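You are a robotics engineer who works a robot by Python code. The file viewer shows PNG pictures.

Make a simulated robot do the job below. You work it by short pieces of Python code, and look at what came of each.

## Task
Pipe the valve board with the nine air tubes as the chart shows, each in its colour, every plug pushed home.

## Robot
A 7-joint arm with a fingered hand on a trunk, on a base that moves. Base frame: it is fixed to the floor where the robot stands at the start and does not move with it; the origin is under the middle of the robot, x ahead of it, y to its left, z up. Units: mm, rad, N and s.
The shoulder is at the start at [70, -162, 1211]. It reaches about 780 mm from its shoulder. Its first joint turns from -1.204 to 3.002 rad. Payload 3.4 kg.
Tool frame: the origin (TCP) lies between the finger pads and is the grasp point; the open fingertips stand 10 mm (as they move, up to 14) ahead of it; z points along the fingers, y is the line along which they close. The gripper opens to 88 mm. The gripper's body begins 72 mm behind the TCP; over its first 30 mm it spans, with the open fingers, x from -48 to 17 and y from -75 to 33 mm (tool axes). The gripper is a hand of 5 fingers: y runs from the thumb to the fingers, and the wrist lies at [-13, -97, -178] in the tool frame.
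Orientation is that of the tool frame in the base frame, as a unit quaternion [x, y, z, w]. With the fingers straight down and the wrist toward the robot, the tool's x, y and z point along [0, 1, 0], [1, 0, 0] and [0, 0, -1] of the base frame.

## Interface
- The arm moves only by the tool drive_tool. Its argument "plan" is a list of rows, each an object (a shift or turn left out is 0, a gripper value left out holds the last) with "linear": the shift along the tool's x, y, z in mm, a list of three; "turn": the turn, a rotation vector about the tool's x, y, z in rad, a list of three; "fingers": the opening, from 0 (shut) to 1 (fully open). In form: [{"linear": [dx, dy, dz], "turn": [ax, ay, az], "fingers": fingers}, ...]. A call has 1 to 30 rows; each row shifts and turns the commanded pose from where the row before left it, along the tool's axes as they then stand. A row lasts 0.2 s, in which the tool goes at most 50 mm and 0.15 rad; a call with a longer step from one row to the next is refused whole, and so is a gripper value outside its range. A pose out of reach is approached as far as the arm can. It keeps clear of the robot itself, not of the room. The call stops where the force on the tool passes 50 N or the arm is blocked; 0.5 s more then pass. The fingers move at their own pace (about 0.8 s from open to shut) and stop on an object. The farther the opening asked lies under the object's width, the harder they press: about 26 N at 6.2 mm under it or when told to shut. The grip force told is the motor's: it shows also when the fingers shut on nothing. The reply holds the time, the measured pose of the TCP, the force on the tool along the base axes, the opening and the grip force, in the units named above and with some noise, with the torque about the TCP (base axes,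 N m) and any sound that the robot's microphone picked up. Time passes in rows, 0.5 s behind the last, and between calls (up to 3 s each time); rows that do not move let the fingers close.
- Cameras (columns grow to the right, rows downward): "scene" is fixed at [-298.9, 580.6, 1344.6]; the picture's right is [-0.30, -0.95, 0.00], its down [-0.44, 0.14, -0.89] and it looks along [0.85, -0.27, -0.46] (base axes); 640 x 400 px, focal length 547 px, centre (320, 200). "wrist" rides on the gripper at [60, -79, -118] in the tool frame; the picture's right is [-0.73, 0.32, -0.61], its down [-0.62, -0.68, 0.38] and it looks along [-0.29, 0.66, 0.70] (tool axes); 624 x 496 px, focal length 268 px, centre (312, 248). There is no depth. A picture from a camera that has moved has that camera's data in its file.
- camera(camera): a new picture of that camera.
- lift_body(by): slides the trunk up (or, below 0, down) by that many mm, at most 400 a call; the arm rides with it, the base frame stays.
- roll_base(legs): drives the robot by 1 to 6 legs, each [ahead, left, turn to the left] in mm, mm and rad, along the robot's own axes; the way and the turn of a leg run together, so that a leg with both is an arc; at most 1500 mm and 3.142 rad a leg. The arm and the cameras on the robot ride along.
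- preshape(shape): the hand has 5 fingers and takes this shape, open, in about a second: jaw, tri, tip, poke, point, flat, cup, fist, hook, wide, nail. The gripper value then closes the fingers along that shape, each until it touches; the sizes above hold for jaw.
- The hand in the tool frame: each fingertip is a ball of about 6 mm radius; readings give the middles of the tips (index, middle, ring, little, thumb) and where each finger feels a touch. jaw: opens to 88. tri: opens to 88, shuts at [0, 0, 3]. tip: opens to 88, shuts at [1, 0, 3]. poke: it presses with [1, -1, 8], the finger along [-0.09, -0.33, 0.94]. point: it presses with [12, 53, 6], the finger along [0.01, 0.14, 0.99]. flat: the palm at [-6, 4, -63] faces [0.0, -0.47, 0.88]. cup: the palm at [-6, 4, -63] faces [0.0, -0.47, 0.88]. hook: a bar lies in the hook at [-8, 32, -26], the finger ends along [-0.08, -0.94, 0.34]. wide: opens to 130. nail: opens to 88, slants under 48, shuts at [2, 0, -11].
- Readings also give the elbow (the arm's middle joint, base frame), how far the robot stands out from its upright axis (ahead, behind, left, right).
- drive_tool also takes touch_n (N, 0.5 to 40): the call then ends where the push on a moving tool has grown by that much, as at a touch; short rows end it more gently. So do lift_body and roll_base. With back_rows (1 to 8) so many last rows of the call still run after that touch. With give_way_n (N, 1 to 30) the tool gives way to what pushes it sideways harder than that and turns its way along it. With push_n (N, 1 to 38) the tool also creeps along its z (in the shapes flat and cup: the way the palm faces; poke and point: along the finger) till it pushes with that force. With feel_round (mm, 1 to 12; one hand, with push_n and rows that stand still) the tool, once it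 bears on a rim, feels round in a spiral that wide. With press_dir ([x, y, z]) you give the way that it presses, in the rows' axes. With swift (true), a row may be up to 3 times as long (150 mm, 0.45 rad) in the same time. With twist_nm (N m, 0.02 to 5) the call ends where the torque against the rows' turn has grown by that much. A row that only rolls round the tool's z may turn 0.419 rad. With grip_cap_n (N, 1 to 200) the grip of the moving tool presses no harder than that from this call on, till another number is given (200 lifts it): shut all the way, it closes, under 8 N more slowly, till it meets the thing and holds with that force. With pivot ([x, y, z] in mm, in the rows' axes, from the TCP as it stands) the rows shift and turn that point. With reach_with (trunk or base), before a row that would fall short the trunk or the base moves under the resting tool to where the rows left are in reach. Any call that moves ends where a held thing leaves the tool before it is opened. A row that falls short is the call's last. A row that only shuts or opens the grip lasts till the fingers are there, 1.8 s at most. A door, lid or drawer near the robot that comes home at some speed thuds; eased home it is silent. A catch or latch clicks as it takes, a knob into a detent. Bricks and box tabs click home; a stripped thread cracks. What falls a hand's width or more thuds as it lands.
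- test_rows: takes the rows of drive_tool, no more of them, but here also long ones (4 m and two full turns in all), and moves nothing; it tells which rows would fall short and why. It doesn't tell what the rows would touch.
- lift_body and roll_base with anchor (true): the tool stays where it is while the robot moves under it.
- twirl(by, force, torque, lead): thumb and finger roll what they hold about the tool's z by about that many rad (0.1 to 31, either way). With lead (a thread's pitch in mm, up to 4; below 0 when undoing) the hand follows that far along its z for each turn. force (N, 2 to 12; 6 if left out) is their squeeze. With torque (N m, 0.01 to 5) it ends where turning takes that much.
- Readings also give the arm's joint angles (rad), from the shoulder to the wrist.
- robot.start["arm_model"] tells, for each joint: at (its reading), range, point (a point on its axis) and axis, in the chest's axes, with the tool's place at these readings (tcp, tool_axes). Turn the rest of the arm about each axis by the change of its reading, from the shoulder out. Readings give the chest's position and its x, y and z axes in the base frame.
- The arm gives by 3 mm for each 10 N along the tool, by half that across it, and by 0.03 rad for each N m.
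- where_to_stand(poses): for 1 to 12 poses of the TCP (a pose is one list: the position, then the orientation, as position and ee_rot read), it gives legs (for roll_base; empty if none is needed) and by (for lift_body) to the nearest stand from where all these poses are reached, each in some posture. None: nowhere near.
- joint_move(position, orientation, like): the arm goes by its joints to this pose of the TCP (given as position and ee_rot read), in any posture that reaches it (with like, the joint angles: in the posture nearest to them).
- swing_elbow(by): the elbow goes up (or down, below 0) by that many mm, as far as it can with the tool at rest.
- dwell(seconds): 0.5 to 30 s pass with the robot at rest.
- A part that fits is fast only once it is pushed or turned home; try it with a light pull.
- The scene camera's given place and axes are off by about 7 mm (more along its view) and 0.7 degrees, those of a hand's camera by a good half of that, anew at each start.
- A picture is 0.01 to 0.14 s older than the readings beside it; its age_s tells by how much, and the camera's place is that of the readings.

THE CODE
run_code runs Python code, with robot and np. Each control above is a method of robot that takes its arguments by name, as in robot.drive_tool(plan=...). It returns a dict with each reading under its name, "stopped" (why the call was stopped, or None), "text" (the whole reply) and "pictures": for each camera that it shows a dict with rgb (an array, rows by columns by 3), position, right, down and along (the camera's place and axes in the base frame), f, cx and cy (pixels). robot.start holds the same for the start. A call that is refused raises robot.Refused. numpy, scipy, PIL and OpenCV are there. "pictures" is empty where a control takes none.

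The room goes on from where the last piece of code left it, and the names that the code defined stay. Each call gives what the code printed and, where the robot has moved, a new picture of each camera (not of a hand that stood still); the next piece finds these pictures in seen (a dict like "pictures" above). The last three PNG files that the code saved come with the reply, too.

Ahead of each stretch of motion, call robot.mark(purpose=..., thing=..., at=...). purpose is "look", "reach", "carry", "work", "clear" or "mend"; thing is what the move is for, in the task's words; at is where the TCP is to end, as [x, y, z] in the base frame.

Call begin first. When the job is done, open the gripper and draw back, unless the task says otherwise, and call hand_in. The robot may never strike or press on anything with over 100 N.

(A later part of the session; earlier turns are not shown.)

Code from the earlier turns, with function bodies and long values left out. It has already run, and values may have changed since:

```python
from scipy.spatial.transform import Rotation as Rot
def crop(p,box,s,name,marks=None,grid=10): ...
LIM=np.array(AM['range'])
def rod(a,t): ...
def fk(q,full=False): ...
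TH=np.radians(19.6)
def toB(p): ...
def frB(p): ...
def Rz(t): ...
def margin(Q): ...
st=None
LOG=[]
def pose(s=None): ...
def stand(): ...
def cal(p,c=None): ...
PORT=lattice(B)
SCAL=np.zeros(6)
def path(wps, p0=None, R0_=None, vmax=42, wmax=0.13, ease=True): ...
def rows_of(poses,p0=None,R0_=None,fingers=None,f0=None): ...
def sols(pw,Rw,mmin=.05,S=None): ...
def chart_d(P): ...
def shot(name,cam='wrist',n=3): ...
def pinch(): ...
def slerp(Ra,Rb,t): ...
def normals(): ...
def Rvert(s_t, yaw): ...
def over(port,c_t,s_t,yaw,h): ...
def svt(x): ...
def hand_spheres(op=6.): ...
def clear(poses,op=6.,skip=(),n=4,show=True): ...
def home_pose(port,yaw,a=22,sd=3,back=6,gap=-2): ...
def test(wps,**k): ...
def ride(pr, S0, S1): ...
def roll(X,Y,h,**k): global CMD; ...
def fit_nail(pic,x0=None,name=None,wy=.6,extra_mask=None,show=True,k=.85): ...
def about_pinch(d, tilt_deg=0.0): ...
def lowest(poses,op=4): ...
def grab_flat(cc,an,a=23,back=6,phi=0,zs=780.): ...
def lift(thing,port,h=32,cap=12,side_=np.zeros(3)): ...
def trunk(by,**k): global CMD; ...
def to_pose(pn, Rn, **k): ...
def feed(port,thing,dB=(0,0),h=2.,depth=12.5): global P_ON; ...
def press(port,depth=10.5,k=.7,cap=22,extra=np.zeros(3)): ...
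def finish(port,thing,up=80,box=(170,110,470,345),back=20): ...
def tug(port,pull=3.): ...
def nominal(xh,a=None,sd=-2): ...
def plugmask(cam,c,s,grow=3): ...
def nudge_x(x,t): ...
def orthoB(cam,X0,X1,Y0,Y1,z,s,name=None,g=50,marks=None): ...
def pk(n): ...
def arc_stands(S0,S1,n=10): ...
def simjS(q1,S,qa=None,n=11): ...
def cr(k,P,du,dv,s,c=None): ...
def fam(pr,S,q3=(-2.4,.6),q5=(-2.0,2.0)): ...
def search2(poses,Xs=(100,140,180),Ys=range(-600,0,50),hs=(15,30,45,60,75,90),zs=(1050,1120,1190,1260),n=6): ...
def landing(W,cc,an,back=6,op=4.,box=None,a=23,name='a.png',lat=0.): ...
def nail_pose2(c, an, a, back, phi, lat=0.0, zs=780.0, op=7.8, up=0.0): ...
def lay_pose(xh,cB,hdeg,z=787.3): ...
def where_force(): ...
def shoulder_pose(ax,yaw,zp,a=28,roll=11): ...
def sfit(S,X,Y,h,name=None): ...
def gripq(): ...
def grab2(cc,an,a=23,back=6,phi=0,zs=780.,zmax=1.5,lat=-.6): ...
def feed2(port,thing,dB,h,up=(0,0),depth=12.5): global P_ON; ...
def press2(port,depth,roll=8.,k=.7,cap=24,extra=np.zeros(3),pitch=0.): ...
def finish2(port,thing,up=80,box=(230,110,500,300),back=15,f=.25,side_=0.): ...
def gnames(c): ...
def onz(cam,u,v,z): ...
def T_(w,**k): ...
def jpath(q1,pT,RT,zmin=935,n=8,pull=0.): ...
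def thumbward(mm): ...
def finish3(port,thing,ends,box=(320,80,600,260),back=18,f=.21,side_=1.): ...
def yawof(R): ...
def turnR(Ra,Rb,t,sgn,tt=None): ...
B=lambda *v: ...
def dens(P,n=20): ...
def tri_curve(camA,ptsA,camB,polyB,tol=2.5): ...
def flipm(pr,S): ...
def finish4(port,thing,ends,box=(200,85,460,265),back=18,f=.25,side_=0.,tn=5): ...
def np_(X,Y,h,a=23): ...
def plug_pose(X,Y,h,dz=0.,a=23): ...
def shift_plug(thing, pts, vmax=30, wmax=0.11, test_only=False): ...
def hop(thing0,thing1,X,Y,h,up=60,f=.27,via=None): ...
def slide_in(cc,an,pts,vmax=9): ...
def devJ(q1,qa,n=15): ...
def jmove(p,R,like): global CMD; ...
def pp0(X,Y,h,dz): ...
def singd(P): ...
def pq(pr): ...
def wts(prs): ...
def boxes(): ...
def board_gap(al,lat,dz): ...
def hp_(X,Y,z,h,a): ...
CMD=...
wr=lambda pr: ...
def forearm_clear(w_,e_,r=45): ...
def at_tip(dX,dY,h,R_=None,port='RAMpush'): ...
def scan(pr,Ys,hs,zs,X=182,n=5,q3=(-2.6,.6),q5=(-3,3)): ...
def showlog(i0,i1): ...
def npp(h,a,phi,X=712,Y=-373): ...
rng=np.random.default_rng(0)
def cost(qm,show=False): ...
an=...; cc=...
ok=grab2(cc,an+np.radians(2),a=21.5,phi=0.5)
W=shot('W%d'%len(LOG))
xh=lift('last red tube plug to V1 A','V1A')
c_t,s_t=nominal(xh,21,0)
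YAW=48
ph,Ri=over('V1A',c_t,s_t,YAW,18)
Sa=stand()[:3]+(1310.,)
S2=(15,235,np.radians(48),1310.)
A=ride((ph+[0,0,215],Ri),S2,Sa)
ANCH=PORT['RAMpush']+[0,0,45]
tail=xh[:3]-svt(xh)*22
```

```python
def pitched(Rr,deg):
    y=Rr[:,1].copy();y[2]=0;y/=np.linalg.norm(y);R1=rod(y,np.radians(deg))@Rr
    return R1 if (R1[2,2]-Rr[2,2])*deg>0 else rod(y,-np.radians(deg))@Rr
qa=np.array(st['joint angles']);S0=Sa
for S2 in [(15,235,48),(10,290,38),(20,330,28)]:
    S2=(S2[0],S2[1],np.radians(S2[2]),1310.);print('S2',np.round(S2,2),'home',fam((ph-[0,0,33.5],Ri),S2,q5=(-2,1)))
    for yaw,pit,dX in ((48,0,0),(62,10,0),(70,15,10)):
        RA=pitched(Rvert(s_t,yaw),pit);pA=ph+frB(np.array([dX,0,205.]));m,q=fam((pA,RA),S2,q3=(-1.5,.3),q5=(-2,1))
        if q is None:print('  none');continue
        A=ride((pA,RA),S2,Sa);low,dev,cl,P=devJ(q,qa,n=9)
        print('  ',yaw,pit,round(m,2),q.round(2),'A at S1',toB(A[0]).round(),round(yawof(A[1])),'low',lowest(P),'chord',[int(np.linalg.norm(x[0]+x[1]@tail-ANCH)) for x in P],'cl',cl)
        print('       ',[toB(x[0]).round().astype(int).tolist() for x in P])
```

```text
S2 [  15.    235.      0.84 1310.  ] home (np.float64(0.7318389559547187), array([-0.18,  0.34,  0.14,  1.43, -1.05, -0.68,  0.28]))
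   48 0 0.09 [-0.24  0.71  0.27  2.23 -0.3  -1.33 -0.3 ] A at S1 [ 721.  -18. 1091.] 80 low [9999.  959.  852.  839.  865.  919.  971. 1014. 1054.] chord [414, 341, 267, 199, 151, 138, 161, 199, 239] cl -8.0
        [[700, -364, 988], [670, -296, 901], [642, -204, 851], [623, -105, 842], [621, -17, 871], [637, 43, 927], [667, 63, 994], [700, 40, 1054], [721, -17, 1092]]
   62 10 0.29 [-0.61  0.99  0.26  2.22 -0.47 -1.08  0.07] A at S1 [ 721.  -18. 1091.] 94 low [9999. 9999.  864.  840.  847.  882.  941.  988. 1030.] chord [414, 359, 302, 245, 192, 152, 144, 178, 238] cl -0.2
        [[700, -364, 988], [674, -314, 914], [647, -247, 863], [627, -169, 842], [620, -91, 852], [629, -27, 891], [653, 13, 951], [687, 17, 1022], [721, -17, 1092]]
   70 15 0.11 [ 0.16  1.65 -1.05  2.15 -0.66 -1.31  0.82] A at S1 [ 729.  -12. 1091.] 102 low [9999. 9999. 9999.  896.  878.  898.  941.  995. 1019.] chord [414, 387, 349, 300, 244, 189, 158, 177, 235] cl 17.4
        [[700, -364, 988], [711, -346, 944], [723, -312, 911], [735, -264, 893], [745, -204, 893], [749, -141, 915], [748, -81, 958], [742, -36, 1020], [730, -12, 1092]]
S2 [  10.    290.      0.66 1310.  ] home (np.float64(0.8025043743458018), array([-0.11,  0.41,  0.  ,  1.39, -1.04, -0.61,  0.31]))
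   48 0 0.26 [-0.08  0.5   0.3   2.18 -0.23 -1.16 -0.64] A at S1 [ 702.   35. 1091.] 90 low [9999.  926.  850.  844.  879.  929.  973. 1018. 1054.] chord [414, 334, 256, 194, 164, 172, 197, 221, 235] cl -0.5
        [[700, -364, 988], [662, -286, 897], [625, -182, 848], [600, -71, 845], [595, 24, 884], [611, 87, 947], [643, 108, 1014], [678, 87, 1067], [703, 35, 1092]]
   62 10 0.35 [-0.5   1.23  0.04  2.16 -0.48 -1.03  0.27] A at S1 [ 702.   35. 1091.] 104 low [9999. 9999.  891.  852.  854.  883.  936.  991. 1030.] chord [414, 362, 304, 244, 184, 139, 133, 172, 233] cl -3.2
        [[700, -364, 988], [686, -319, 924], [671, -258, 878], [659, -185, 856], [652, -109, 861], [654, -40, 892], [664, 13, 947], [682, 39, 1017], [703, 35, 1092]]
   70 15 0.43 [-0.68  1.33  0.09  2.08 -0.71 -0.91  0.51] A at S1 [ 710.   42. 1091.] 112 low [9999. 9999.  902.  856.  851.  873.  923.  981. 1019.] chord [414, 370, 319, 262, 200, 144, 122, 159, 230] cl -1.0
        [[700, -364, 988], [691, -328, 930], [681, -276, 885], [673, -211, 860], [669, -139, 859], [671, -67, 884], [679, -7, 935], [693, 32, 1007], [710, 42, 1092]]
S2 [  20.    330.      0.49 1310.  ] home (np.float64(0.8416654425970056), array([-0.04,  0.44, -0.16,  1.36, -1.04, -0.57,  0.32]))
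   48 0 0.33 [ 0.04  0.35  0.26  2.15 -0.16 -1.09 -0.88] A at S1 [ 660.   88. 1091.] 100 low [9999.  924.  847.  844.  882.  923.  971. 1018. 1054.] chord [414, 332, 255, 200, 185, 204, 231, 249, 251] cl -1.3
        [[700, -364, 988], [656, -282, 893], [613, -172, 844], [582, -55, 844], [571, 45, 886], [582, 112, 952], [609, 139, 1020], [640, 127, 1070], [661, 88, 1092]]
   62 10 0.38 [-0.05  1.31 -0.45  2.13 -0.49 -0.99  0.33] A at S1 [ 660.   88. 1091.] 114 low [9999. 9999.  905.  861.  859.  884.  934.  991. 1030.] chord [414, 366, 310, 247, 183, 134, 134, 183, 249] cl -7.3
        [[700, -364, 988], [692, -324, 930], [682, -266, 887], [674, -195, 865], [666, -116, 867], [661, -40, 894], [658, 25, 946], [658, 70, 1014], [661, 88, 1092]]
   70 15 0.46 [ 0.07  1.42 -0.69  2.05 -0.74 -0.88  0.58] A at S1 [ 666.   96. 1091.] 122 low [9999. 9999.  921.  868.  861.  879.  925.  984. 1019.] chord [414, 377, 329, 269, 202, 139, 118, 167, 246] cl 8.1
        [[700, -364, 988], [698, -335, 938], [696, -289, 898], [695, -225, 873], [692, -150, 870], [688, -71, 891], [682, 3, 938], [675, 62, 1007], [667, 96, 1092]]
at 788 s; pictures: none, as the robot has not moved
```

```python
S2=(15,300,np.radians(35),1310.)
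c_=frB([Sa[0],Sa[1],Sa[3]]);Rc_=Rz(TH+Sa[2]);Hs,Hr,Hn=hand_spheres(4)
def fkw(q):
    p_,R_=fk(q);return c_+Rc_@p_,Rc_@R_
RA=pitched(Rvert(s_t,60),8);pA=ph+frB(np.array([0,0,205.]))
Q,e,m=sols(pA,RA,S=S2,mmin=.15);k=np.where((Q[:,5]<0)&(Q[:,4]<1.0)&(Q[:,4]>-2.2)&(Q[:,2]<.5))[0];k=k[np.argsort(Q[k,2])]
for i in k[::max(1,len(k)//8)]:print('   ',Q[i].round(2),toB(e[i]).round(),round(m[i],2))
def cost2(qm,qA,show=False):
    P=[fkw(qa+(qm-qa)*t) for t in np.linspace(0,1,8)]+[fkw(qm+(qA-qm)*t) for t in np.linspace(0,1,8)[1:]]
    c=0;ch=[];lo=[]
    for p_,R_ in P:
        b=toB(p_);Xb=(p_+Hs@R_.T)@Rz(TH);l=(Xb[:,2]-Hr).min();cd=np.linalg.norm(p_+R_@tail-ANCH);ch.append(cd);lo.append(l)
        need=np.interp(b[1],[-370,-200,-100],[975,1030,1060])
        c=max(c,need-b[2],cd-425,975-l,60-(chart_d(p_+Hs@R_.T)-Hr).min())
    L=sum(np.linalg.norm(P[i+1][0]-P[i][0]) for i in range(len(P)-1))
    if show:print('low',np.round(lo),'\nchord',np.round(ch),round(L),'\n',[toB(x[0]).round().astype(int).tolist() for x in P],'\n',[(round(yawof(x[1])),round(np.degrees(np.arccos(-x[1][2,2])))) for x in P])
    return L+200*(np.linalg.norm(qm-qa)+np.linalg.norm(qA-qm))+10*max(c,0)+3000*max(0,.22-margin(qm[None]).min())
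res=[]
for i in k[::max(1,len(k)//3)]:
    qA=Q[i];qm=np.array([.3,1.9,-1.3,1.9,-.4,.6,.5]);cb=cost2(qm,qA)
    for it in range(800):
        qn=qm+rng.normal(size=7)*(.15 if it<450 else .05);c=cost2(qn,qA)
        if c<cb:qm,cb=qn,c
    print('qA',qA.round(2),'qm',qm.round(2),round(cb));cost2(qm,qA,True);res.append((qA,qm))
```

```text
[ 0.77  1.5  -1.42  2.17 -0.43 -1.21  0.6 ] [ 370.  -20. 1277.] 0.2
    [-0.09  1.43 -0.49  2.17 -0.43 -1.16  0.48] [ 354.  -28. 1252.] 0.25
    [-0.29  1.33 -0.22  2.17 -0.43 -1.11  0.35] [ 338.  -33. 1227.] 0.3
    [-0.35  1.23 -0.09  2.17 -0.41 -1.06  0.23] [ 322.  -34. 1200.] 0.34
    [-0.36  1.12 -0.    2.17 -0.39 -1.01  0.09] [ 306.  -30. 1174.] 0.34
    [-0.35  1.01  0.07  2.17 -0.36 -0.97 -0.04] [ 291.  -23. 1149.] 0.34
    [-0.33  0.91  0.13  2.17 -0.32 -0.93 -0.18] [ 276.  -12. 1124.] 0.34
    [-0.31  0.8   0.19  2.17 -0.27 -0.89 -0.33] [ 262.    3. 1101.] 0.34
    [-0.28  0.7   0.24  2.17 -0.22 -0.86 -0.49] [ 250.   21. 1079.] 0.34
    [-0.24  0.59  0.3   2.17 -0.16 -0.84 -0.65] [ 239.   43. 1060.] 0.34
    [-0.2   0.49  0.35  2.17 -0.09 -0.82 -0.82] [ 230.   67. 1043.] 0.34
    [-0.16  0.39  0.41  2.17 -0.02 -0.81 -0.98] [ 222.   93. 1029.] 0.34
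    [-0.11  0.3   0.47  2.17  0.05 -0.82 -1.15] [ 217.  121. 1018.] 0.34
qA [ 0.77  1.5  -1.42  2.17 -0.43 -1.21  0.6 ] qm [ 0.15  2.28 -1.12  2.04 -0.54  0.37  0.66] 1160
low [ 992.  992.  995. 1002. 1013. 1029. 1049. 1073. 1056. 1047. 1045. 1050. 1046. 1037. 1035.] 
chord [415. 389. 364. 341. 322. 307. 300. 301. 266. 239. 221. 213. 215. 223. 238.] 464 
 [[700, -364, 988], [705, -336, 990], [711, -307, 995], [715, -277, 1005], [718, -246, 1019], [720, -215, 1037], [718, -185, 1060], [713, -156, 1088], [718, -117, 1071], [720, -80, 1062], [720, -45, 1060], [717, -14, 1063], [711, 13, 1070], [701, 34, 1079], [688, 51, 1092]] 
 [(163, 22), (167, 19), (170, 17), (172, 17), (173, 20), (173, 25), (171, 32), (168, 39), (156, 47), (144, 54), (134, 61), (126, 67), (118, 71), (111, 75), (105, 77)]
qA [-0.36  1.12 -0.    2.17 -0.39 -1.01  0.09] qm [-0.29  2.34 -0.58  1.77 -0.42  0.84  0.3 ] 1299
low [ 992.  999. 1009. 1023. 1040. 1060. 1083. 1108. 1065. 1044. 1043. 1053. 1049. 1040. 1035.] 
chord [415. 376. 340. 309. 285. 272. 272. 283. 240. 226. 232. 244. 251. 248. 238.] 615 
 [[700, -364, 988], [709, -319, 996], [716, -275, 1007], [720, -229, 1022], [720, -185, 1041], [716, -142, 1064], [708, -100, 1090], [695, -62, 1118], [672, -10, 1078], [650, 38, 1060], [637, 76, 1060], [636, 99, 1071], [648, 104, 1085], [667, 88, 1094], [688, 51, 1092]] 
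 [(163, 22), (169, 17), (176, 12), (-178, 10), (-172, 12), (-165, 17), (-159, 23), (-152, 29), (-162, 40), (-175, 52), (169, 63), (153, 72), (137, 78), (121, 80), (105, 77)]
qA [-0.28  0.7   0.24  2.17 -0.22 -0.86 -0.49] qm [-0.33  2.29 -0.59  1.47 -0.22  0.89  0.08] 1413
low [ 992.  999. 1010. 1026. 1047. 1073. 1102. 1136. 1076. 1047. 1042. 1043. 1036. 1035. 1035.] 
chord [415. 373. 334. 302. 279. 270. 275. 295. 232. 210. 221. 241. 253. 252. 238.] 701 
 [[700, -364, 988], [721, -317, 996], [740, -268, 1009], [755, -219, 1027], [765, -169, 1051], [772, -120, 1080], [773, -73, 1113], [769, -28, 1151], [734, 19, 1092], [697, 64, 1065], [669, 100, 1062], [657, 120, 1076], [661, 119, 1092], [675, 95, 1100], [688, 51, 1092]] 
 [(163, 22), (169, 15), (175, 11), (-180, 12), (-175, 17), (-170, 24), (-165, 32), (-160, 39), (-170, 49), (178, 61), (163, 72), (149, 81), (135, 85), (120, 83), (105, 77)]
qA [-0.11  0.3   0.47  2.17  0.05 -0.82 -1.15] qm [-0.74  2.34 -0.31  1.25 -0.04  1.09  0.13] 1510
low [ 992. 1002. 1015. 1030. 1047. 1065. 1084. 1103. 1060. 1046. 1046. 1033. 1031. 1033. 1035.] 
chord [415. 370. 328. 289. 259. 240. 237. 250. 213. 205. 218. 238. 250. 249. 238.] 639 
 [[700, -364, 988], [727, -313, 999], [747, -259, 1013], [760, -203, 1030], [765, -144, 1049], [762, -85, 1069], [749, -26, 1090], [728, 31, 1111], [718, 51, 1072], [704, 80, 1061], [697, 104, 1072], [699, 113, 1092], [704, 104, 1108], [704, 80, 1109], [688, 51, 1092]] 
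 [(163, 22), (169, 16), (174, 11), (179, 11), (-175, 13), (-170, 18), (-164, 23), (-158, 27), (-170, 45), (175, 63), (158, 78), (142, 88), (127, 91), (114, 87), (105, 77)]
at 788 s; pictures: none, as the robot has not moved
```

```python
def fks(q,S_):
    p_,R_=fk(q);Rc=Rz(TH+S_[2]);return frB([S_[0],S_[1],1310.])+Rc@p_,Rc@R_
AS=arc_stands(Sa,S2,7)
pH=ph+[0,0,125];RH=pitched(Rvert(s_t,52),3)
Q,e,m=sols(pH,RH,S=S2,mmin=.15);k=np.where((Q[:,5]<0)&(Q[:,4]<1.0)&(Q[:,4]>-2.2)&(Q[:,2]<.5))[0];k=k[np.argsort(Q[k,2])]
for i in k[::max(1,len(k)//8)]:print('   ',Q[i].round(2),toB(e[i]).round(),round(m[i],2))
def cost3(qm,qH,show=False):
    P=[fks(qa+(qm-qa)*t,Sa) for t in np.linspace(0,1,7)]+[fks(qm,s_) for s_ in AS[1:]]+[fks(qm+(qH-qm)*t,S2) for t in np.linspace(0,1,9)[1:]]
    c=0;ch=[];lo=[]
    for j,(p_,R_) in enumerate(P):
        b=toB(p_);Xb=(p_+Hs@R_.T)@Rz(TH);l=(Xb[:,2]-Hr).min();cd=np.linalg.norm(p_+R_@tail-ANCH);ch.append(cd);lo.append(l)
        need=np.interp(b[1],[-370,-200,0,120,200],[975,1030,1050,1030,1000])
        c=max(c,need-b[2],cd-415,(975 if j<13 else 950)-l,60-(chart_d(p_+Hs@R_.T)-Hr).min())
    L=sum(np.linalg.norm(P[i+1][0]-P[i][0]) for i in range(len(P)-1))
    if show:print('low',np.round(lo),'\nchord',np.round(ch),round(L),'\n',[toB(x[0]).round().astype(int).tolist() for x in P],'\n',[(round(yawof(x[1])),round(np.degrees(np.arccos(-x[1][2,2])))) for x in P])
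    return L+200*(np.linalg.norm(qm-qa)+np.linalg.norm(qH-qm))+10*max(c,0)+3000*max(0,.22-margin(qm[None]).min())
res3=[]
for q2want in (1.15,.8):
    qH=Q[k[np.abs(Q[k,1]-q2want).argmin()]];qm=np.array([.15,2.2,-1.1,2.0,-.5,.4,.6]);cb=cost3(qm,qH)
    for it in range(900):
        qn=qm+rng.normal(size=7)*(.15 if it<500 else .05);c=cost3(qn,qH)
        if c<cb:qm,cb=qn,c
    print('qH',qH.round(2),'qm',qm.round(2),round(cb));cost3(qm,qH,True);res3.append((qH,qm))
```

```text
[ 0.12  1.22 -0.75  1.98 -0.47 -1.23  0.51] [ 355.   -2. 1188.] 0.18
    [-0.03  1.14 -0.53  1.98 -0.49 -1.18  0.39] [ 337.   -4. 1166.] 0.24
    [-0.13  1.04 -0.36  1.98 -0.5  -1.12  0.28] [ 318.   -2. 1144.] 0.29
    [-0.18  0.95 -0.23  1.98 -0.51 -1.06  0.17] [ 300.    4. 1123.] 0.35
    [-0.21  0.85 -0.12  1.98 -0.51 -1.01  0.05] [ 282.   13. 1102.] 0.41
    [-0.22  0.75 -0.03  1.98 -0.5  -0.95 -0.08] [ 265.   25. 1082.] 0.46
    [-0.22  0.65  0.05  1.98 -0.48 -0.9  -0.21] [ 250.   41. 1064.] 0.52
    [-0.21  0.55  0.13  1.98 -0.45 -0.84 -0.34] [ 235.   60. 1048.] 0.53
    [-0.19  0.45  0.2   1.98 -0.41 -0.8  -0.49] [ 222.   82. 1034.] 0.53
    [-0.17  0.35  0.27  1.98 -0.35 -0.75 -0.64] [ 212.  106. 1022.] 0.53
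    [-0.13  0.25  0.35  1.98 -0.29 -0.71 -0.81] [ 203.  131. 1013.] 0.53
    [-0.09  0.16  0.42  1.98 -0.21 -0.69 -0.98] [ 196.  159. 1006.] 0.53
qH [-0.03  1.14 -0.53  1.98 -0.49 -1.18  0.39] qm [-0.32  2.32 -0.69  1.7  -0.44  0.65  0.29] 1409
low [ 992.  997. 1006. 1020. 1039. 1064. 1093. 1093. 1093. 1093. 1093. 1093. 1093. 1055. 1028. 1010. 1002. 1000.  990.  975.  967.] 
chord [415. 376. 339. 307. 281. 268. 270. 267. 267. 270. 275. 283. 293. 258. 234. 223. 221. 226. 232. 240. 250.] 748 
 [[700, -364, 988], [719, -321, 995], [736, -276, 1007], [750, -228, 1024], [760, -178, 1047], [763, -128, 1075], [760, -78, 1108], [726, -66, 1108], [693, -50, 1108], [663, -30, 1108], [636, -5, 1108], [612, 22, 1108], [592, 52, 1108], [610, 75, 1073], [627, 101, 1048], [641, 126, 1032], [651, 149, 1023], [656, 167, 1020], [655, 180, 1018], [647, 188, 1016], [631, 195, 1012]] 
 [(163, 22), (171, 17), (177, 15), (-176, 17), (-169, 23), (-163, 31), (-156, 39), (-164, 39), (-171, 39), (-179, 39), (174, 39), (166, 39), (159, 39), (145, 46), (129, 55), (113, 62), (98, 69), (86, 73), (74, 75), (63, 75), (52, 72)]
qH [-0.21  0.85 -0.12  1.98 -0.51 -1.01  0.05] qm [-0.43  2.31 -0.56  1.58 -0.31  0.8   0.39] 1443
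low [ 992.  999. 1009. 1025. 1044. 1068. 1095. 1095. 1095. 1095. 1095. 1095. 1095. 1049. 1017. 1000.  995.  997.  981.  971.  967.] 
chord [415. 371. 330. 294. 267. 255. 259. 258. 259. 264. 270. 280. 290. 254. 236. 233. 239. 246. 250. 251. 250.] 762 
 [[700, -364, 988], [720, -315, 996], [736, -264, 1009], [747, -211, 1027], [753, -158, 1049], [753, -103, 1076], [745, -50, 1107], [714, -37, 1107], [686, -19, 1107], [659, 2, 1107], [636, 26, 1107], [616, 53, 1107], [600, 83, 1107], [614, 109, 1063], [627, 141, 1032], [639, 171, 1016], [650, 195, 1011], [656, 209, 1013], [657, 212, 1017], [649, 206, 1017], [631, 195, 1012]] 
 [(163, 22), (169, 17), (174, 14), (180, 15), (-175, 19), (-171, 25), (-166, 32), (-173, 32), (179, 32), (172, 32), (164, 32), (157, 32), (150, 32), (141, 39), (130, 48), (117, 57), (104, 66), (91, 72), (79, 76), (66, 76), (52, 72)]
at 788 s; pictures: none, as the robot has not moved
```

```python
robot.mark(purpose='carry',thing='last red tube plug to V1 A',at=ph.tolist())
print(st['trunk travel left (down, up)'])
r=trunk(178);normals();print(stand(),toB(pose()[0]).round())
S=shot('S%d'%len(LOG),'scene',6);crop(S,(280,60,520,230),4,'a.png')
```

```text
[-617.0, 323.0]
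t 791.1 stop None p [ 791.  -105.3  983.9] F [-0.5, 0.0, 0.5] open 10.9 grip 5.3 q [-0.59  1.85 -1.11  1.26 -0.04  1.24  0.35] marg 0.17
   index centre [  3.   10.8 -10.8] z 994.9 touch-centre (tool) [-0.3 -4.9 -1.7] elev 17.0
   thumb centre [  2.1 -13.9 -12.6] z 996.5 touch-centre (tool) [-0.3  4.8  0.5] elev -8.0
(np.float64(176.3473697768565), np.float64(-307.25939395368306), np.float64(1.3909154666091115), 1308.1) [ 710. -365.  984.]
at 791 s; pictures: scene, wrist, a.png
```

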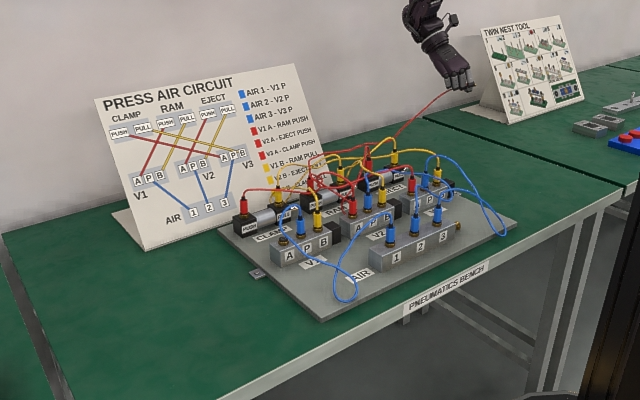

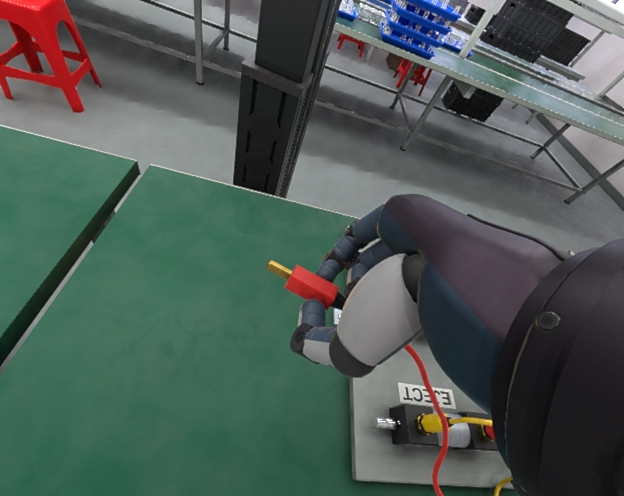

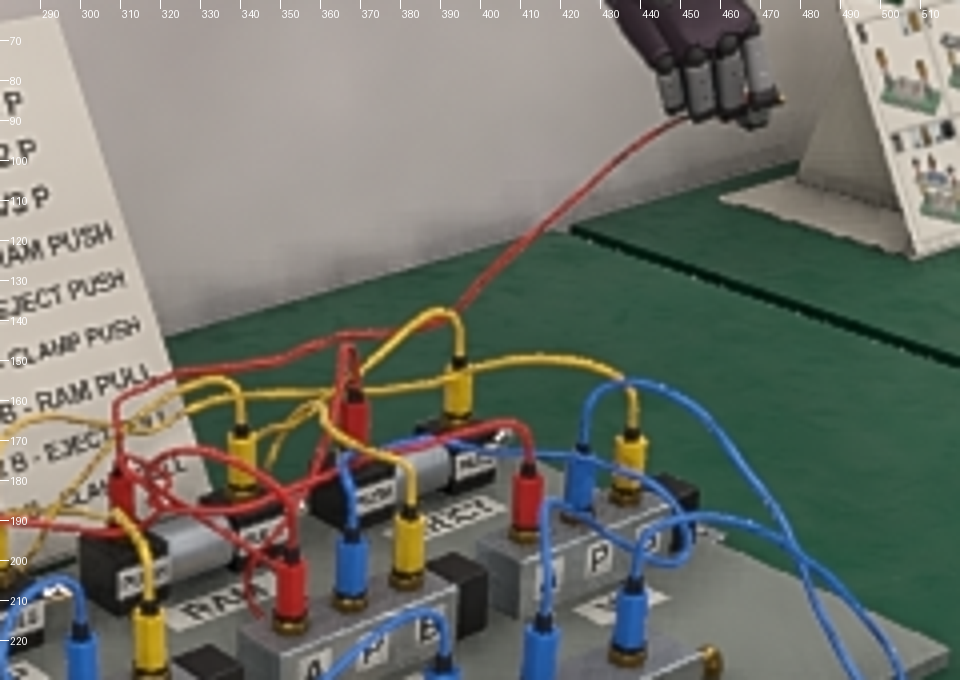

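```python
qH,qm=res3[0];qm=(res3[0][1]+res3[1][1])/2;qa=np.array(st['joint angles']);cost3(qm,res3[1][0],True)
pm=fks(qm,Sa);r=jmove(*pm,qm);print(r['stopped']);normals()
W=shot('W%d'%len(LOG));S=shot('S%d'%len(LOG),'scene',6);crop(S,(260,20,520,230),4,'a.png');xh=fit_nail(W,xh,name='b.png')
```

```text
low [ 991.  997. 1007. 1021. 1041. 1065. 1094. 1094. 1094. 1094. 1094. 1094. 1094. 1047. 1016. 1001.  997. 1000.  983.  973.  967.] 
chord [414. 373. 334. 300. 274. 261. 264. 262. 262. 266. 272. 281. 291. 254. 238. 238. 246. 253. 257. 255. 250.] 776 
 [[699, -363, 987], [718, -318, 994], [735, -270, 1007], [748, -219, 1024], [756, -168, 1047], [758, -116, 1075], [754, -65, 1107], [721, -52, 1107], [690, -35, 1107], [662, -15, 1107], [637, 9, 1107], [615, 37, 1107], [596, 66, 1107], [611, 101, 1062], [624, 139, 1033], [637, 174, 1018], [647, 200, 1015], [655, 215, 1018], [656, 217, 1021], [649, 209, 1020], [631, 195, 1012]] 
 [(163, 22), (170, 17), (176, 15), (-178, 16), (-172, 21), (-167, 28), (-161, 36), (-169, 36), (-176, 36), (176, 36), (169, 36), (162, 36), (154, 36), (144, 42), (132, 51), (118, 60), (105, 68), (92, 74), (79, 77), (66, 76), (52, 72)]
t 793.1 stop None p [ 731.2  192.  1106.5] F [0.5, 0.6, -0.5] open 9.2 grip 5.6 q [-0.36  2.34 -0.63  1.69 -0.39  0.71  0.36] marg 0.23
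  elbow [ 601. -218. 1490.] tcp [ 753.2  -64.4 1106.5] None
None
   index centre [  3.7  10.  -10. ] z 1108.6 touch-centre (tool) [-0.5 -3.4 -0.4] elev 42.0
   thumb centre [  2.4 -13.1 -12.4] z 1123.8 touch-centre (tool) [-0.7  4.6  1.8] elev -54.0
held c [  8.9  -0.6 -11.3] a 19.1 side 3.9 roll 19.0 ahead 5.5 off [-0.3  2. ] cost [np.float64(15.1), np.float64(15.1), np.float64(15.2)] tips [[33.9, 1.2, -2.7], [33.9, 1.2, -2.7], [33.9, 1.2, -2.7]]
   ray correction 2.0
at 796 s; pictures: scene, wrist, a.png, b.png
```

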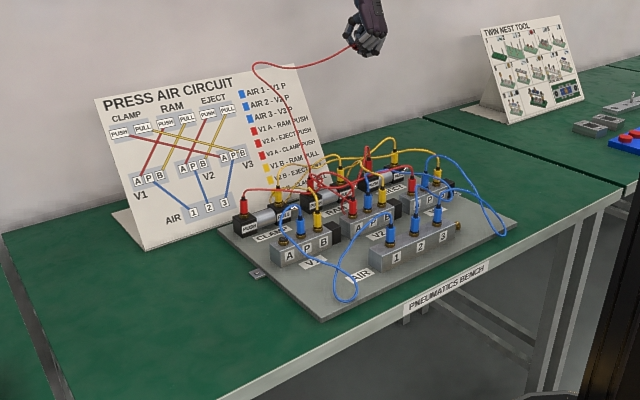

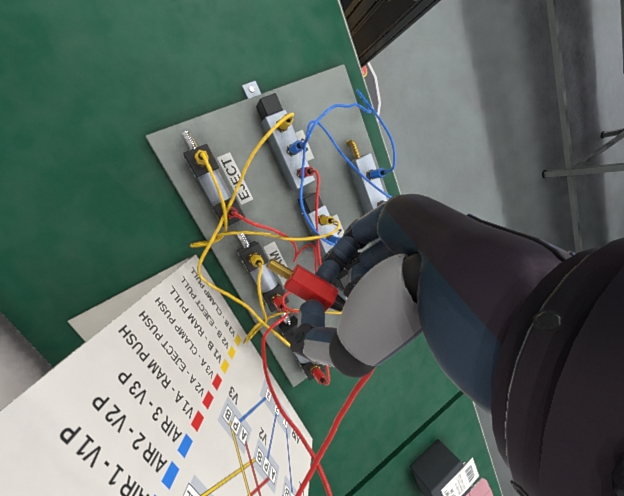

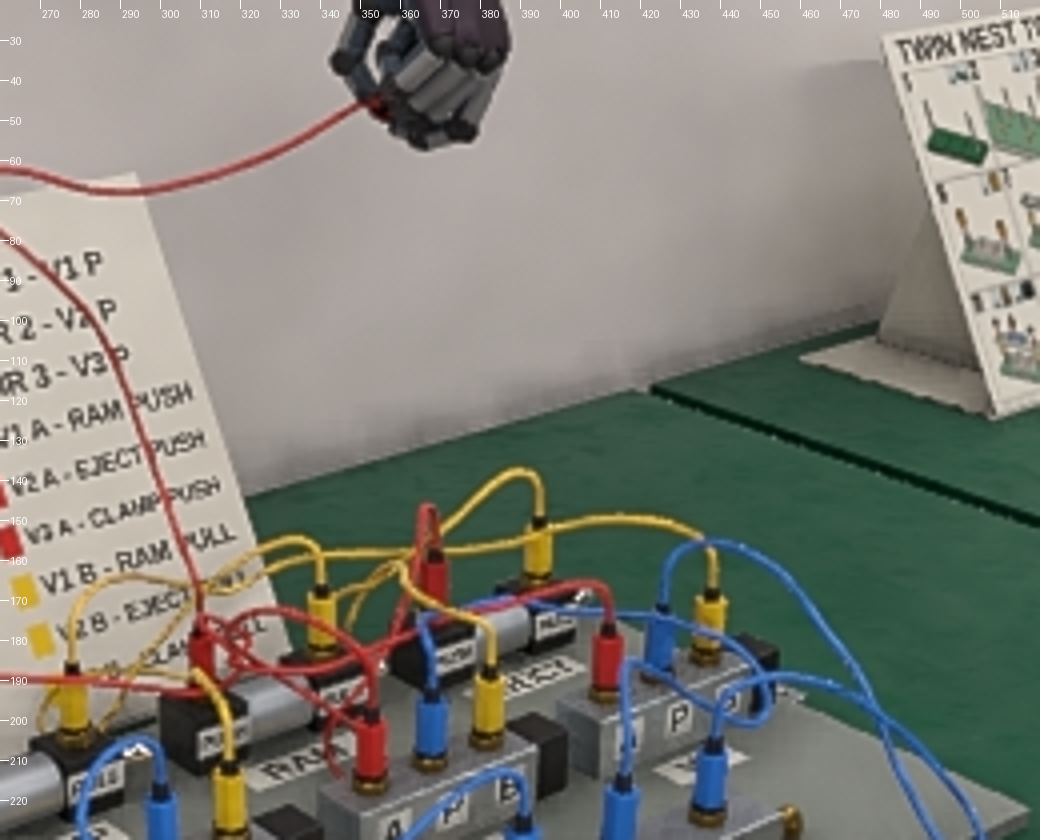

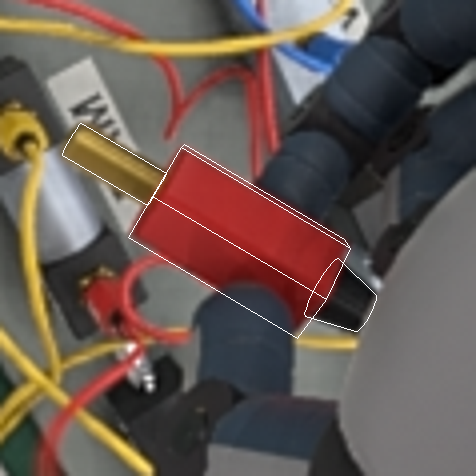

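```python
r=roll(15,300,35);print(r['stopped'],st.get('heard'));normals()
S=shot('S%d'%len(LOG),'scene',6);W=shot('W%d'%len(LOG));xh=fit_nail(W,xh,name='b.png')
```

```text
t 799.3 stop None p [ 546.7  268.3 1107.7] F [0.6, 1.2, -0.4] open 9.3 grip 6.0 q [-0.36  2.34 -0.63  1.69 -0.39  0.71  0.36] marg 0.23
  stand [  27.2   306.54    0.6  1309.6 ] tcp [ 605.   69. 1108.]
None None
   index centre [  3.7  10.  -10. ] z 1109.8 touch-centre (tool) [-1.3 -4.5 -1.5] elev 53.0
   thumb centre [  2.4 -13.1 -12.4] z 1125.0 touch-centre (tool) [-0.6  4.4  2.9] elev -65.0
held c [  8.9  -0.  -10.3] a 11.1 side -0.6 roll 16.0 ahead 5.9 off [-1.3  0.2] cost [np.float64(14.5), np.float64(14.5), np.float64(14.6)] tips [[34.9, -0.3, -5.2], [34.9, -0.3, -5.1], [34.9, -0.4, -5.2]]
   ray correction 0.3
at 800 s; pictures: scene, wrist, b.png
```

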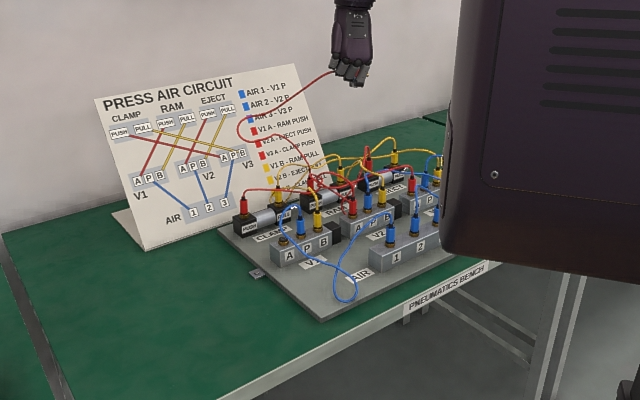

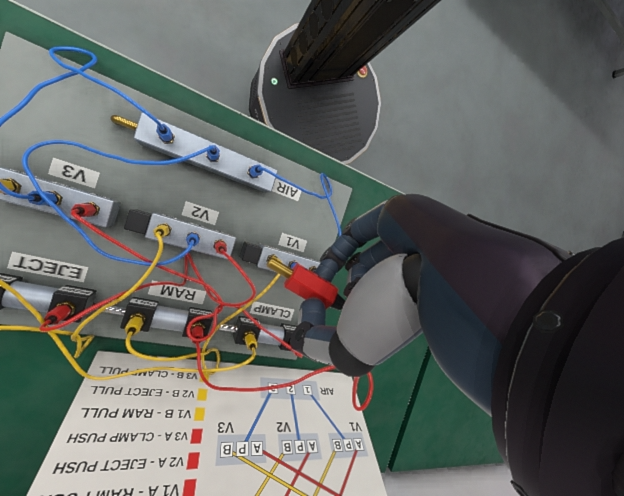

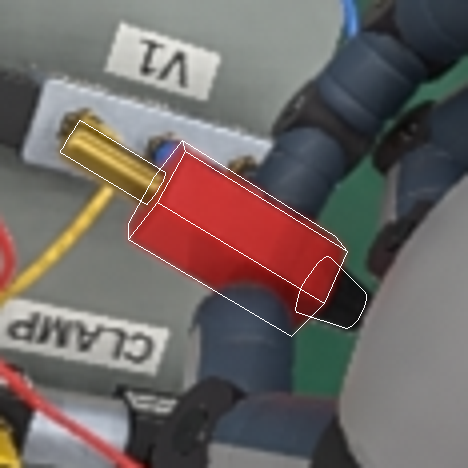

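```python
S2=stand();qa=np.array(st['joint angles']);S0=S2
for yaw in (20,30,40,50):
    for a in (10,16):
        hp=home_pose('V1A',yaw,a=a,sd=0);m,q=fam(hp,S2,q5=(-2,1));print(yaw,a,round(m,2),None if q is None else q.round(2),end='');clear([hp],op=0,skip=('V1A',),n=2)
c_t,s_t=nominal(xh,17,0);ph,Ri=over('V1A',c_t,s_t,42,18);pH=ph+[0,0,120]
Q,e,m=sols(pH,Ri,mmin=.15);k=np.where((Q[:,5]<0)&(Q[:,4]<1.0)&(Q[:,4]>-2.2)&(Q[:,2]<.5))[0];k=k[np.argsort(Q[k,2])]
for i in k[::max(1,len(k)//5)]:
    low,dev,cl,P=devJ(Q[i],qa,n=9);print(Q[i].round(2),toB(e[i]).round(),round(m[i],2),round(low),[toB(x[0]).round().astype(int).tolist() for x in P])
cam=cal(W);SC=cal(S,SCAL);crop(S,(220,60,380,310),4,'a.png')
```

```text
20 10 0.46 [ 0.16  0.08  0.18  1.06 -1.58 -0.95  0.42]  clearance [(10.6, 'table', 'cam', 0), (18.7, 'V1P', 'ttip', 0)]
20 16 0.49 [ 0.13  0.09  0.19  1.16 -1.43 -0.91  0.33]  clearance [(18.7, 'V1P', 'ttip', 0), (19.9, 'V1', 'iDIP', 0)]
30 10 0.56 [ 0.05  0.16  0.09  1.18 -1.51 -0.84  0.42]  clearance [(5.6, 'board', 'cam', 0), (10.6, 'table', 'cam', 0)]
30 16 0.57 [ 0.02  0.17  0.11  1.27 -1.33 -0.8   0.31]  clearance [(16.5, 'V1P', 'ttip', 0), (17.8, 'board', 'cam', 0)]
40 10 0.66 [-0.05  0.26  0.02  1.26 -1.47 -0.73  0.46]  clearance [(-1.4, 'board', 'cam', 0), (10.6, 'table', 'cam', 0)]
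40 16 0.67 [-0.07  0.27  0.04  1.34 -1.27 -0.69  0.33]  clearance [(11.4, 'board', 'cam', 0), (14.6, 'V1P', 'ttip', 0)]
50 10 0.77 [-0.12  0.36 -0.05  1.31 -1.5  -0.62  0.57]  clearance [(-1.4, 'board', 'cam', 0), (10.0, 'V1P', 'tIP', 0)]
50 16 0.78 [-0.14  0.38 -0.02  1.38 -1.27 -0.57  0.42]  clearance [(9.8, 'V1P', 'tIP', 0), (11.4, 'board', 'cam', 0)]
[-0.11  0.8  -0.25  1.99 -0.59 -1.25  0.07] [ 303.   34. 1086.] 0.16 961 [[599, 75, 1111], [619, 106, 1067], [638, 141, 1039], [654, 173, 1025], [666, 196, 1022], [672, 208, 1025], [668, 210, 1026], [654, 204, 1022], [626, 197, 1009]]
[-0.14  0.7  -0.14  1.99 -0.62 -1.19 -0.03] [ 285.   46. 1067.] 0.23 961 [[599, 75, 1111], [618, 111, 1064], [636, 151, 1035], [651, 187, 1023], [664, 212, 1023], [671, 223, 1028], [669, 221, 1030], [655, 210, 1025], [626, 197, 1009]]
[-0.15  0.6  -0.05  1.99 -0.63 -1.12 -0.13] [ 268.   62. 1051.] 0.3 961 [[599, 75, 1111], [616, 116, 1061], [633, 161, 1033], [649, 201, 1022], [662, 227, 1025], [670, 237, 1032], [669, 231, 1036], [656, 215, 1029], [626, 197, 1009]]
[-0.15  0.5   0.03  1.99 -0.64 -1.05 -0.24] [ 251.   81. 1036.] 0.36 961 [[599, 75, 1111], [615, 121, 1059], [631, 171, 1031], [646, 214, 1023], [661, 241, 1029], [670, 249, 1039], [671, 239, 1043], [657, 219, 1034], [626, 197, 1009]]
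[-0.14  0.39  0.11  1.99 -0.64 -0.98 -0.35] [ 237.  102. 1024.] 0.43 961 [[599, 75, 1111], [614, 126, 1058], [629, 181, 1030], [645, 227, 1026], [660, 255, 1035], [671, 260, 1048], [672, 246, 1051], [659, 221, 1039], [626, 197, 1009]]
[-0.13  0.29  0.19  1.99 -0.63 -0.91 -0.47] [ 224.  126. 1014.] 0.5 961 [[599, 75, 1111], [612, 131, 1056], [627, 191, 1031], [644, 240, 1030], [660, 267, 1044], [672, 270, 1059], [675, 252, 1062], [661, 223, 1046], [626, 197, 1009]]
[-0.11  0.2   0.26  1.99 -0.61 -0.84 -0.59] [ 213.  152. 1006.] 0.52 961 [[599, 75, 1111], [612, 137, 1056], [626, 201, 1033], [643, 252, 1037], [661, 279, 1055], [675, 278, 1072], [678, 255, 1074], [663, 223, 1053], [626, 197, 1009]]
[-0.07  0.1   0.34  1.99 -0.58 -0.78 -0.72] [ 204.  179. 1002.] 0.5 961 [[599, 75, 1111], [611, 142, 1056], [626, 211, 1036], [644, 264, 1046], [663, 289, 1069], [678, 284, 1088], [681, 256, 1089], [666, 221, 1061], [626, 197, 1009]]
[-0.04  0.01  0.42  1.99 -0.53 -0.71 -0.87] [ 198.  207. 1000.] 0.41 961 [[599, 75, 1111], [611, 148, 1056], [626, 222, 1042], [646, 276, 1058], [667, 298, 1086], [682, 287, 1108], [686, 254, 1105], [669, 217, 1070], [626, 197, 1009]]
at 800 s; pictures: a.png
```

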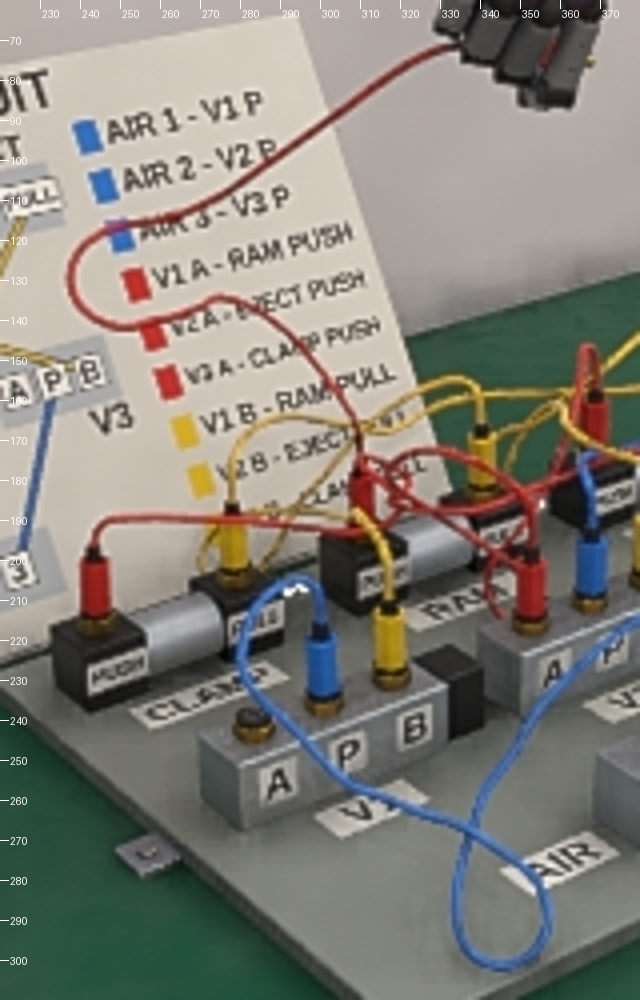

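```python
qH=Q[k[np.abs(Q[k,1]-.5).argmin()]];r=jmove(pH,Ri,qH);print(r['stopped']);normals()
W=shot('W%d'%len(LOG));S=shot('S%d'%len(LOG),'scene',6);xh=fit_nail(W,xh,name='b.png');crop(S,(200,60,400,310),4,'a.png')
```

```text
Traceback (most recent call last):
  File "code468", line 1, in <module>
    qH=Q[k[np.abs(Q[k,1]-.5).argmin()]];r=jmove(pH,Ri,qH);print(r['stopped']);normals()
                                          ~~~~~^^^^^^^^^^
  File "code357", line 4, in jmove
    r=upd(robot.joint_move(position=list(map(float,p)),orientation=Rot.from_matrix(R).as_quat().tolist(),like=list(map(float,like))));CMD=pose();print('  elbow',toB(np.array(st['elbow'])).round(),'tcp',toB(pose()[0]).round(1),st.get('heard'));return r
          ~~~~~~~~~~~~~~~~^^^^^^^^^^^^^^^^^^^^^^^^^^^^^^^^^^^^^^^^^^^^^^^^^^^^^^^^^^^^^^^^^^^^^^^^^^^^^^^^^^^^^^^^^^^^^^^^^^^^^^^^^^
Refused: it found no way there; nothing moved
at 800 s; pictures: scene, wrist
```

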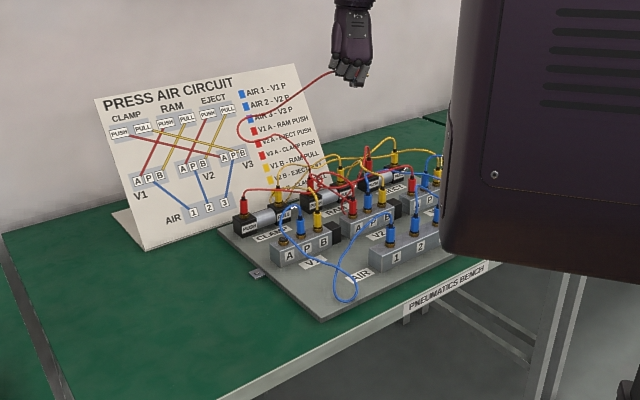

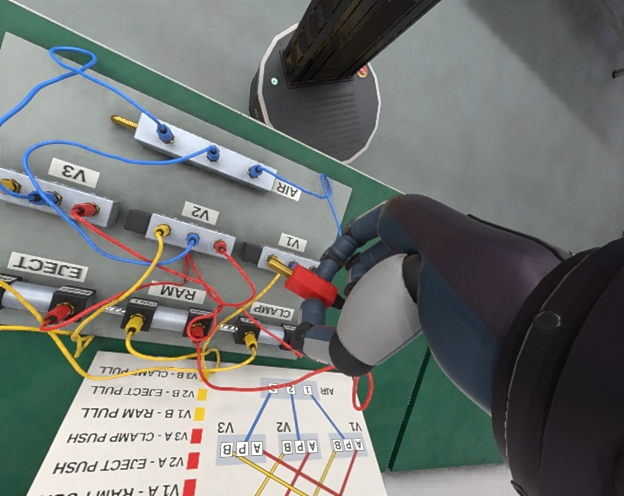

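```python
print(qH.round(2))
def tr(w,**k):
    rows=rows_of(path(w,*CMD,vmax=48,wmax=.148),*CMD);t=robot.test_rows(plan=rows[:30])['text'];print(len(rows),t.split('fingertips at')[0][:420].replace('\n',' | '))
for yaw in (42,55,70):
    for dz in (120,70):
        ph_,R_=over('V1A',c_t,s_t,yaw,18);print(yaw,dz,end=' ');tr([(ph_+[0,0,dz],R_)])
        print('    ',robot.where_to_stand(poses=[list(map(float,ph_+[0,0,dz]))+Rot.from_matrix(R_).as_quat().tolist()])['text'][:200].replace('\n',' | '))
```

```text
[-0.15  0.5   0.03  1.99 -0.64 -1.05 -0.24]
42 120 14 every row is in reach | 
     legs: [] | by: 0.0
42 70 14 every row is in reach | 
     legs: [] | by: 0.0
55 120 13 every row is in reach | 
     legs: [] | by: 0.0
55 70 13 every row is in reach | 
     legs: [] | by: 0.0
70 120 12 every row is in reach | 
     legs: [] | by: 0.0
70 70 12 every row is in reach | 
     legs: [] | by: 0.0
at 800 s; pictures: scene, wrist
```

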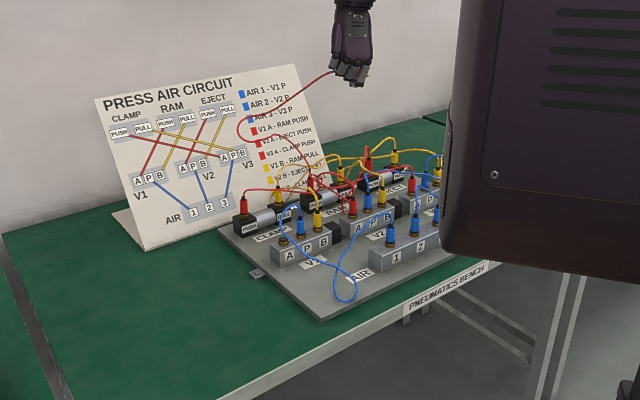

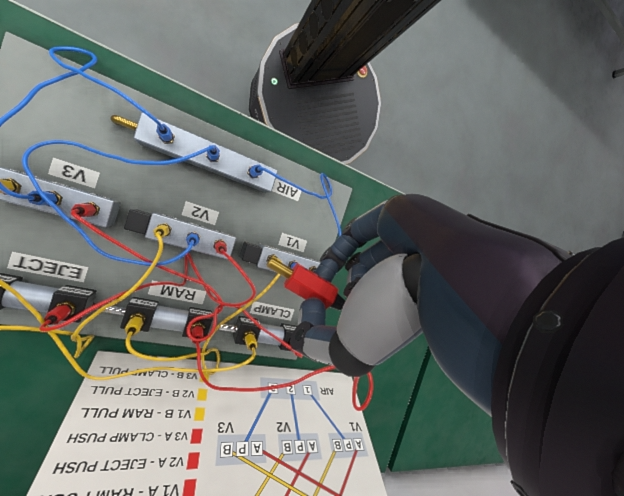

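```python
done=False
for yaw,dz,q2w in ((50,120,.7),(55,125,.9),(62,130,.95),(72,135,1.05)):
    ph_,R_=over('V1A',c_t,s_t,yaw,18);pH_=ph_+[0,0,dz]
    Q,e,m=sols(pH_,R_,mmin=.2);k=np.where((Q[:,5]<0)&(Q[:,4]<1.0)&(Q[:,4]>-2.2)&(Q[:,2]<.5))[0]
    if not len(k):continue
    q_=Q[k[np.abs(Q[k,1]-q2w).argmin()]];low,dev,cl,P=devJ(q_,qa,n=9);print(yaw,dz,q_.round(2),round(low),[toB(x[0]).round().astype(int).tolist() for x in P])
    if low<950:continue
    try:
        r=jmove(pH_,R_,q_);done=True;break
    except robot.Refused as ex:print('refused',ex)
if done:
    print(r['stopped']);normals()
    W=shot('W%d'%len(LOG));S=shot('S%d'%len(LOG),'scene',6);xh=fit_nail(W,xh,name='b.png');crop(S,(200,60,400,310),4,'a.png')
```

```text
50 120 [-0.23  0.72 -0.06  2.02 -0.57 -1.01 -0.06] 961 [[599, 75, 1111], [612, 115, 1062], [625, 158, 1031], [637, 197, 1017], [648, 225, 1016], [656, 237, 1021], [657, 234, 1025], [649, 219, 1022], [627, 199, 1009]]
refused it found no way there; nothing moved
55 125 [-0.26  0.94 -0.19  2.04 -0.55 -1.02  0.15] 966 [[599, 75, 1111], [612, 108, 1066], [624, 144, 1035], [634, 177, 1018], [643, 203, 1013], [649, 219, 1014], [650, 222, 1018], [644, 215, 1019], [628, 200, 1014]]
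refused it found no way there; nothing moved
62 130 [-0.37  0.97 -0.08  2.05 -0.53 -0.85  0.14] 972 [[599, 75, 1111], [608, 112, 1064], [615, 152, 1032], [623, 188, 1015], [630, 216, 1009], [637, 232, 1012], [640, 234, 1017], [639, 223, 1021], [629, 201, 1019]]
refused it found no way there; nothing moved
72 135 [-0.51  1.09 -0.    2.04 -0.6  -0.66  0.31] 977 [[599, 75, 1111], [604, 111, 1064], [608, 150, 1031], [612, 185, 1011], [616, 214, 1003], [622, 232, 1004], [628, 237, 1010], [631, 227, 1018], [629, 203, 1024]]
refused it found no way there; nothing moved
at 800 s; pictures: scene, wrist
```

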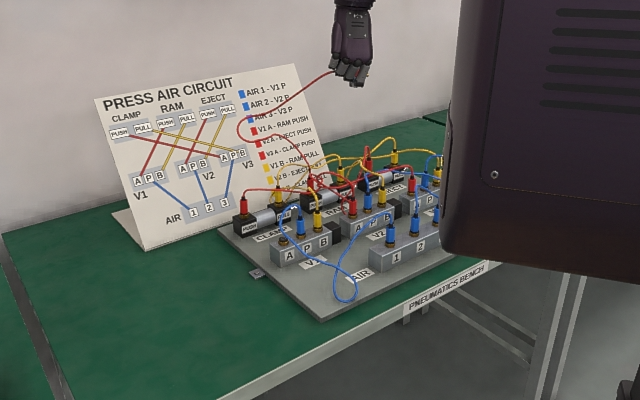

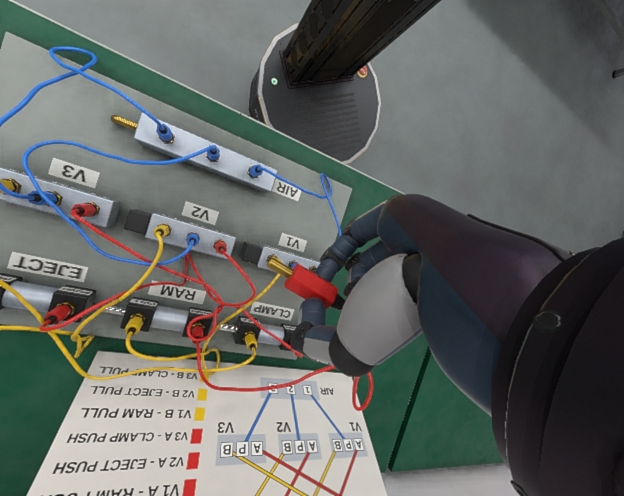

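```python
def jac(q):
    p0,R0_=fk(q);J=np.zeros((6,7))
    for i in range(7):
        d=q.copy();d[i]+=1e-5;p1,R1=fk(d);J[:3,i]=(p1-p0)/1e-5/1000;J[3:,i]=Rot.from_matrix(R1@R0_.T).as_rotvec()/1e-5
    return p0,R0_,J
def follow(q,P,S_,Wq=np.ones(7),kn=0.,sub=3,P0=None):
    c=frB([S_[0],S_[1],S_[3]]);Rc=Rz(TH+S_[2]);out=[];q=np.array(q,float);p0,R0_=fk(q);prev=P0 or (c+Rc@p0,Rc@R0_)
    mid=LIM.mean(1);half=(LIM[:,1]-LIM[:,0])/2
    for pr in P:
        for s in range(1,sub+1):
            pt=Rc.T@(prev[0]+(pr[0]-prev[0])*s/sub-c);Rt=Rc.T@slerp(prev[1],pr[1],s/sub)
            for it in range(3):
                p0,R0_,J=jac(q);e_=np.r_[(pt-p0)/1000,Rot.from_matrix(Rt@R0_.T).as_rotvec()];Jw=J/Wq
                Ji=(Jw.T@np.linalg.inv(Jw@Jw.T+1e-5*np.eye(6)))/Wq[:,None];dq=Ji@e_
                if it==0:dq+=(np.eye(7)-Ji@J)@(-kn*((q-mid)/half)**3)
                q=q+dq
        prev=pr;out.append(q.copy())
    return np.array(out)
def Lp(i):
    L=LOG[i];b=toB(np.array([*L['robot x, y, heading'][:2],0]));return (np.array(L['position']),Rot.from_quat(L['ee_rot']).as_matrix()),np.array(L['joint angles']),(b[0],b[1],L['robot x, y, heading'][2]-TH,L['chest position'][2])
tests=[]
for i in range(355,len(LOG)-1):
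    b0,b1=toB(np.array(LOG[i]['position'])),toB(np.array(LOG[i+1]['position']))
    if np.linalg.norm(b1-b0)>300:print(i,b0.round(),b1.round())
for i,vias in ((361,[((690,-70,1050),.25),((860,-215,1040),.72)]),(368,[((935,-268,945),.12),((865,-215,1005),.45),((785,-85,1012),.85)])):
    pr0,q_0,S_=Lp(i);pr1,q_1,_=Lp(i+1);w=[(B(*v),slerp(pr0[1],pr1[1],t)) for v,t in vias]+[pr1];P=path(w,*pr0);print('real',q_1.round(2))
    for kn in (0,.02,.06):print('   ',kn,follow(q_0,P,S_,kn=kn)[-1].round(2))
```

```text
361 [ 609.   15. 1026.] [ 960. -280.  997.]
368 [ 953. -278.  885.] [ 763.    7. 1005.]
390 [ 710. -365.  984.] [ 753.  -64. 1106.]
real [ 0.68  0.7  -0.16  1.    0.15 -1.13  1.37]
    0 [ 0.7   0.7  -0.15  0.96  0.16 -1.11  1.35]
    0.02 [ 0.69  0.66 -0.06  0.96  0.09 -1.12  1.29]
    0.06 [ 0.69  0.58  0.11  0.96 -0.02 -1.12  1.19]
real [ 1.09  0.84 -1.32  1.58  0.05 -0.39 -0.08]
    0 [ 1.09  0.85 -1.33  1.58  0.04 -0.38 -0.06]
    0.02 [ 1.08  0.85 -1.31  1.58  0.06 -0.38 -0.08]
    0.06 [ 1.06  0.85 -1.27  1.58  0.09 -0.38 -0.13]
at 800 s; pictures: none, as the robot has not moved
```

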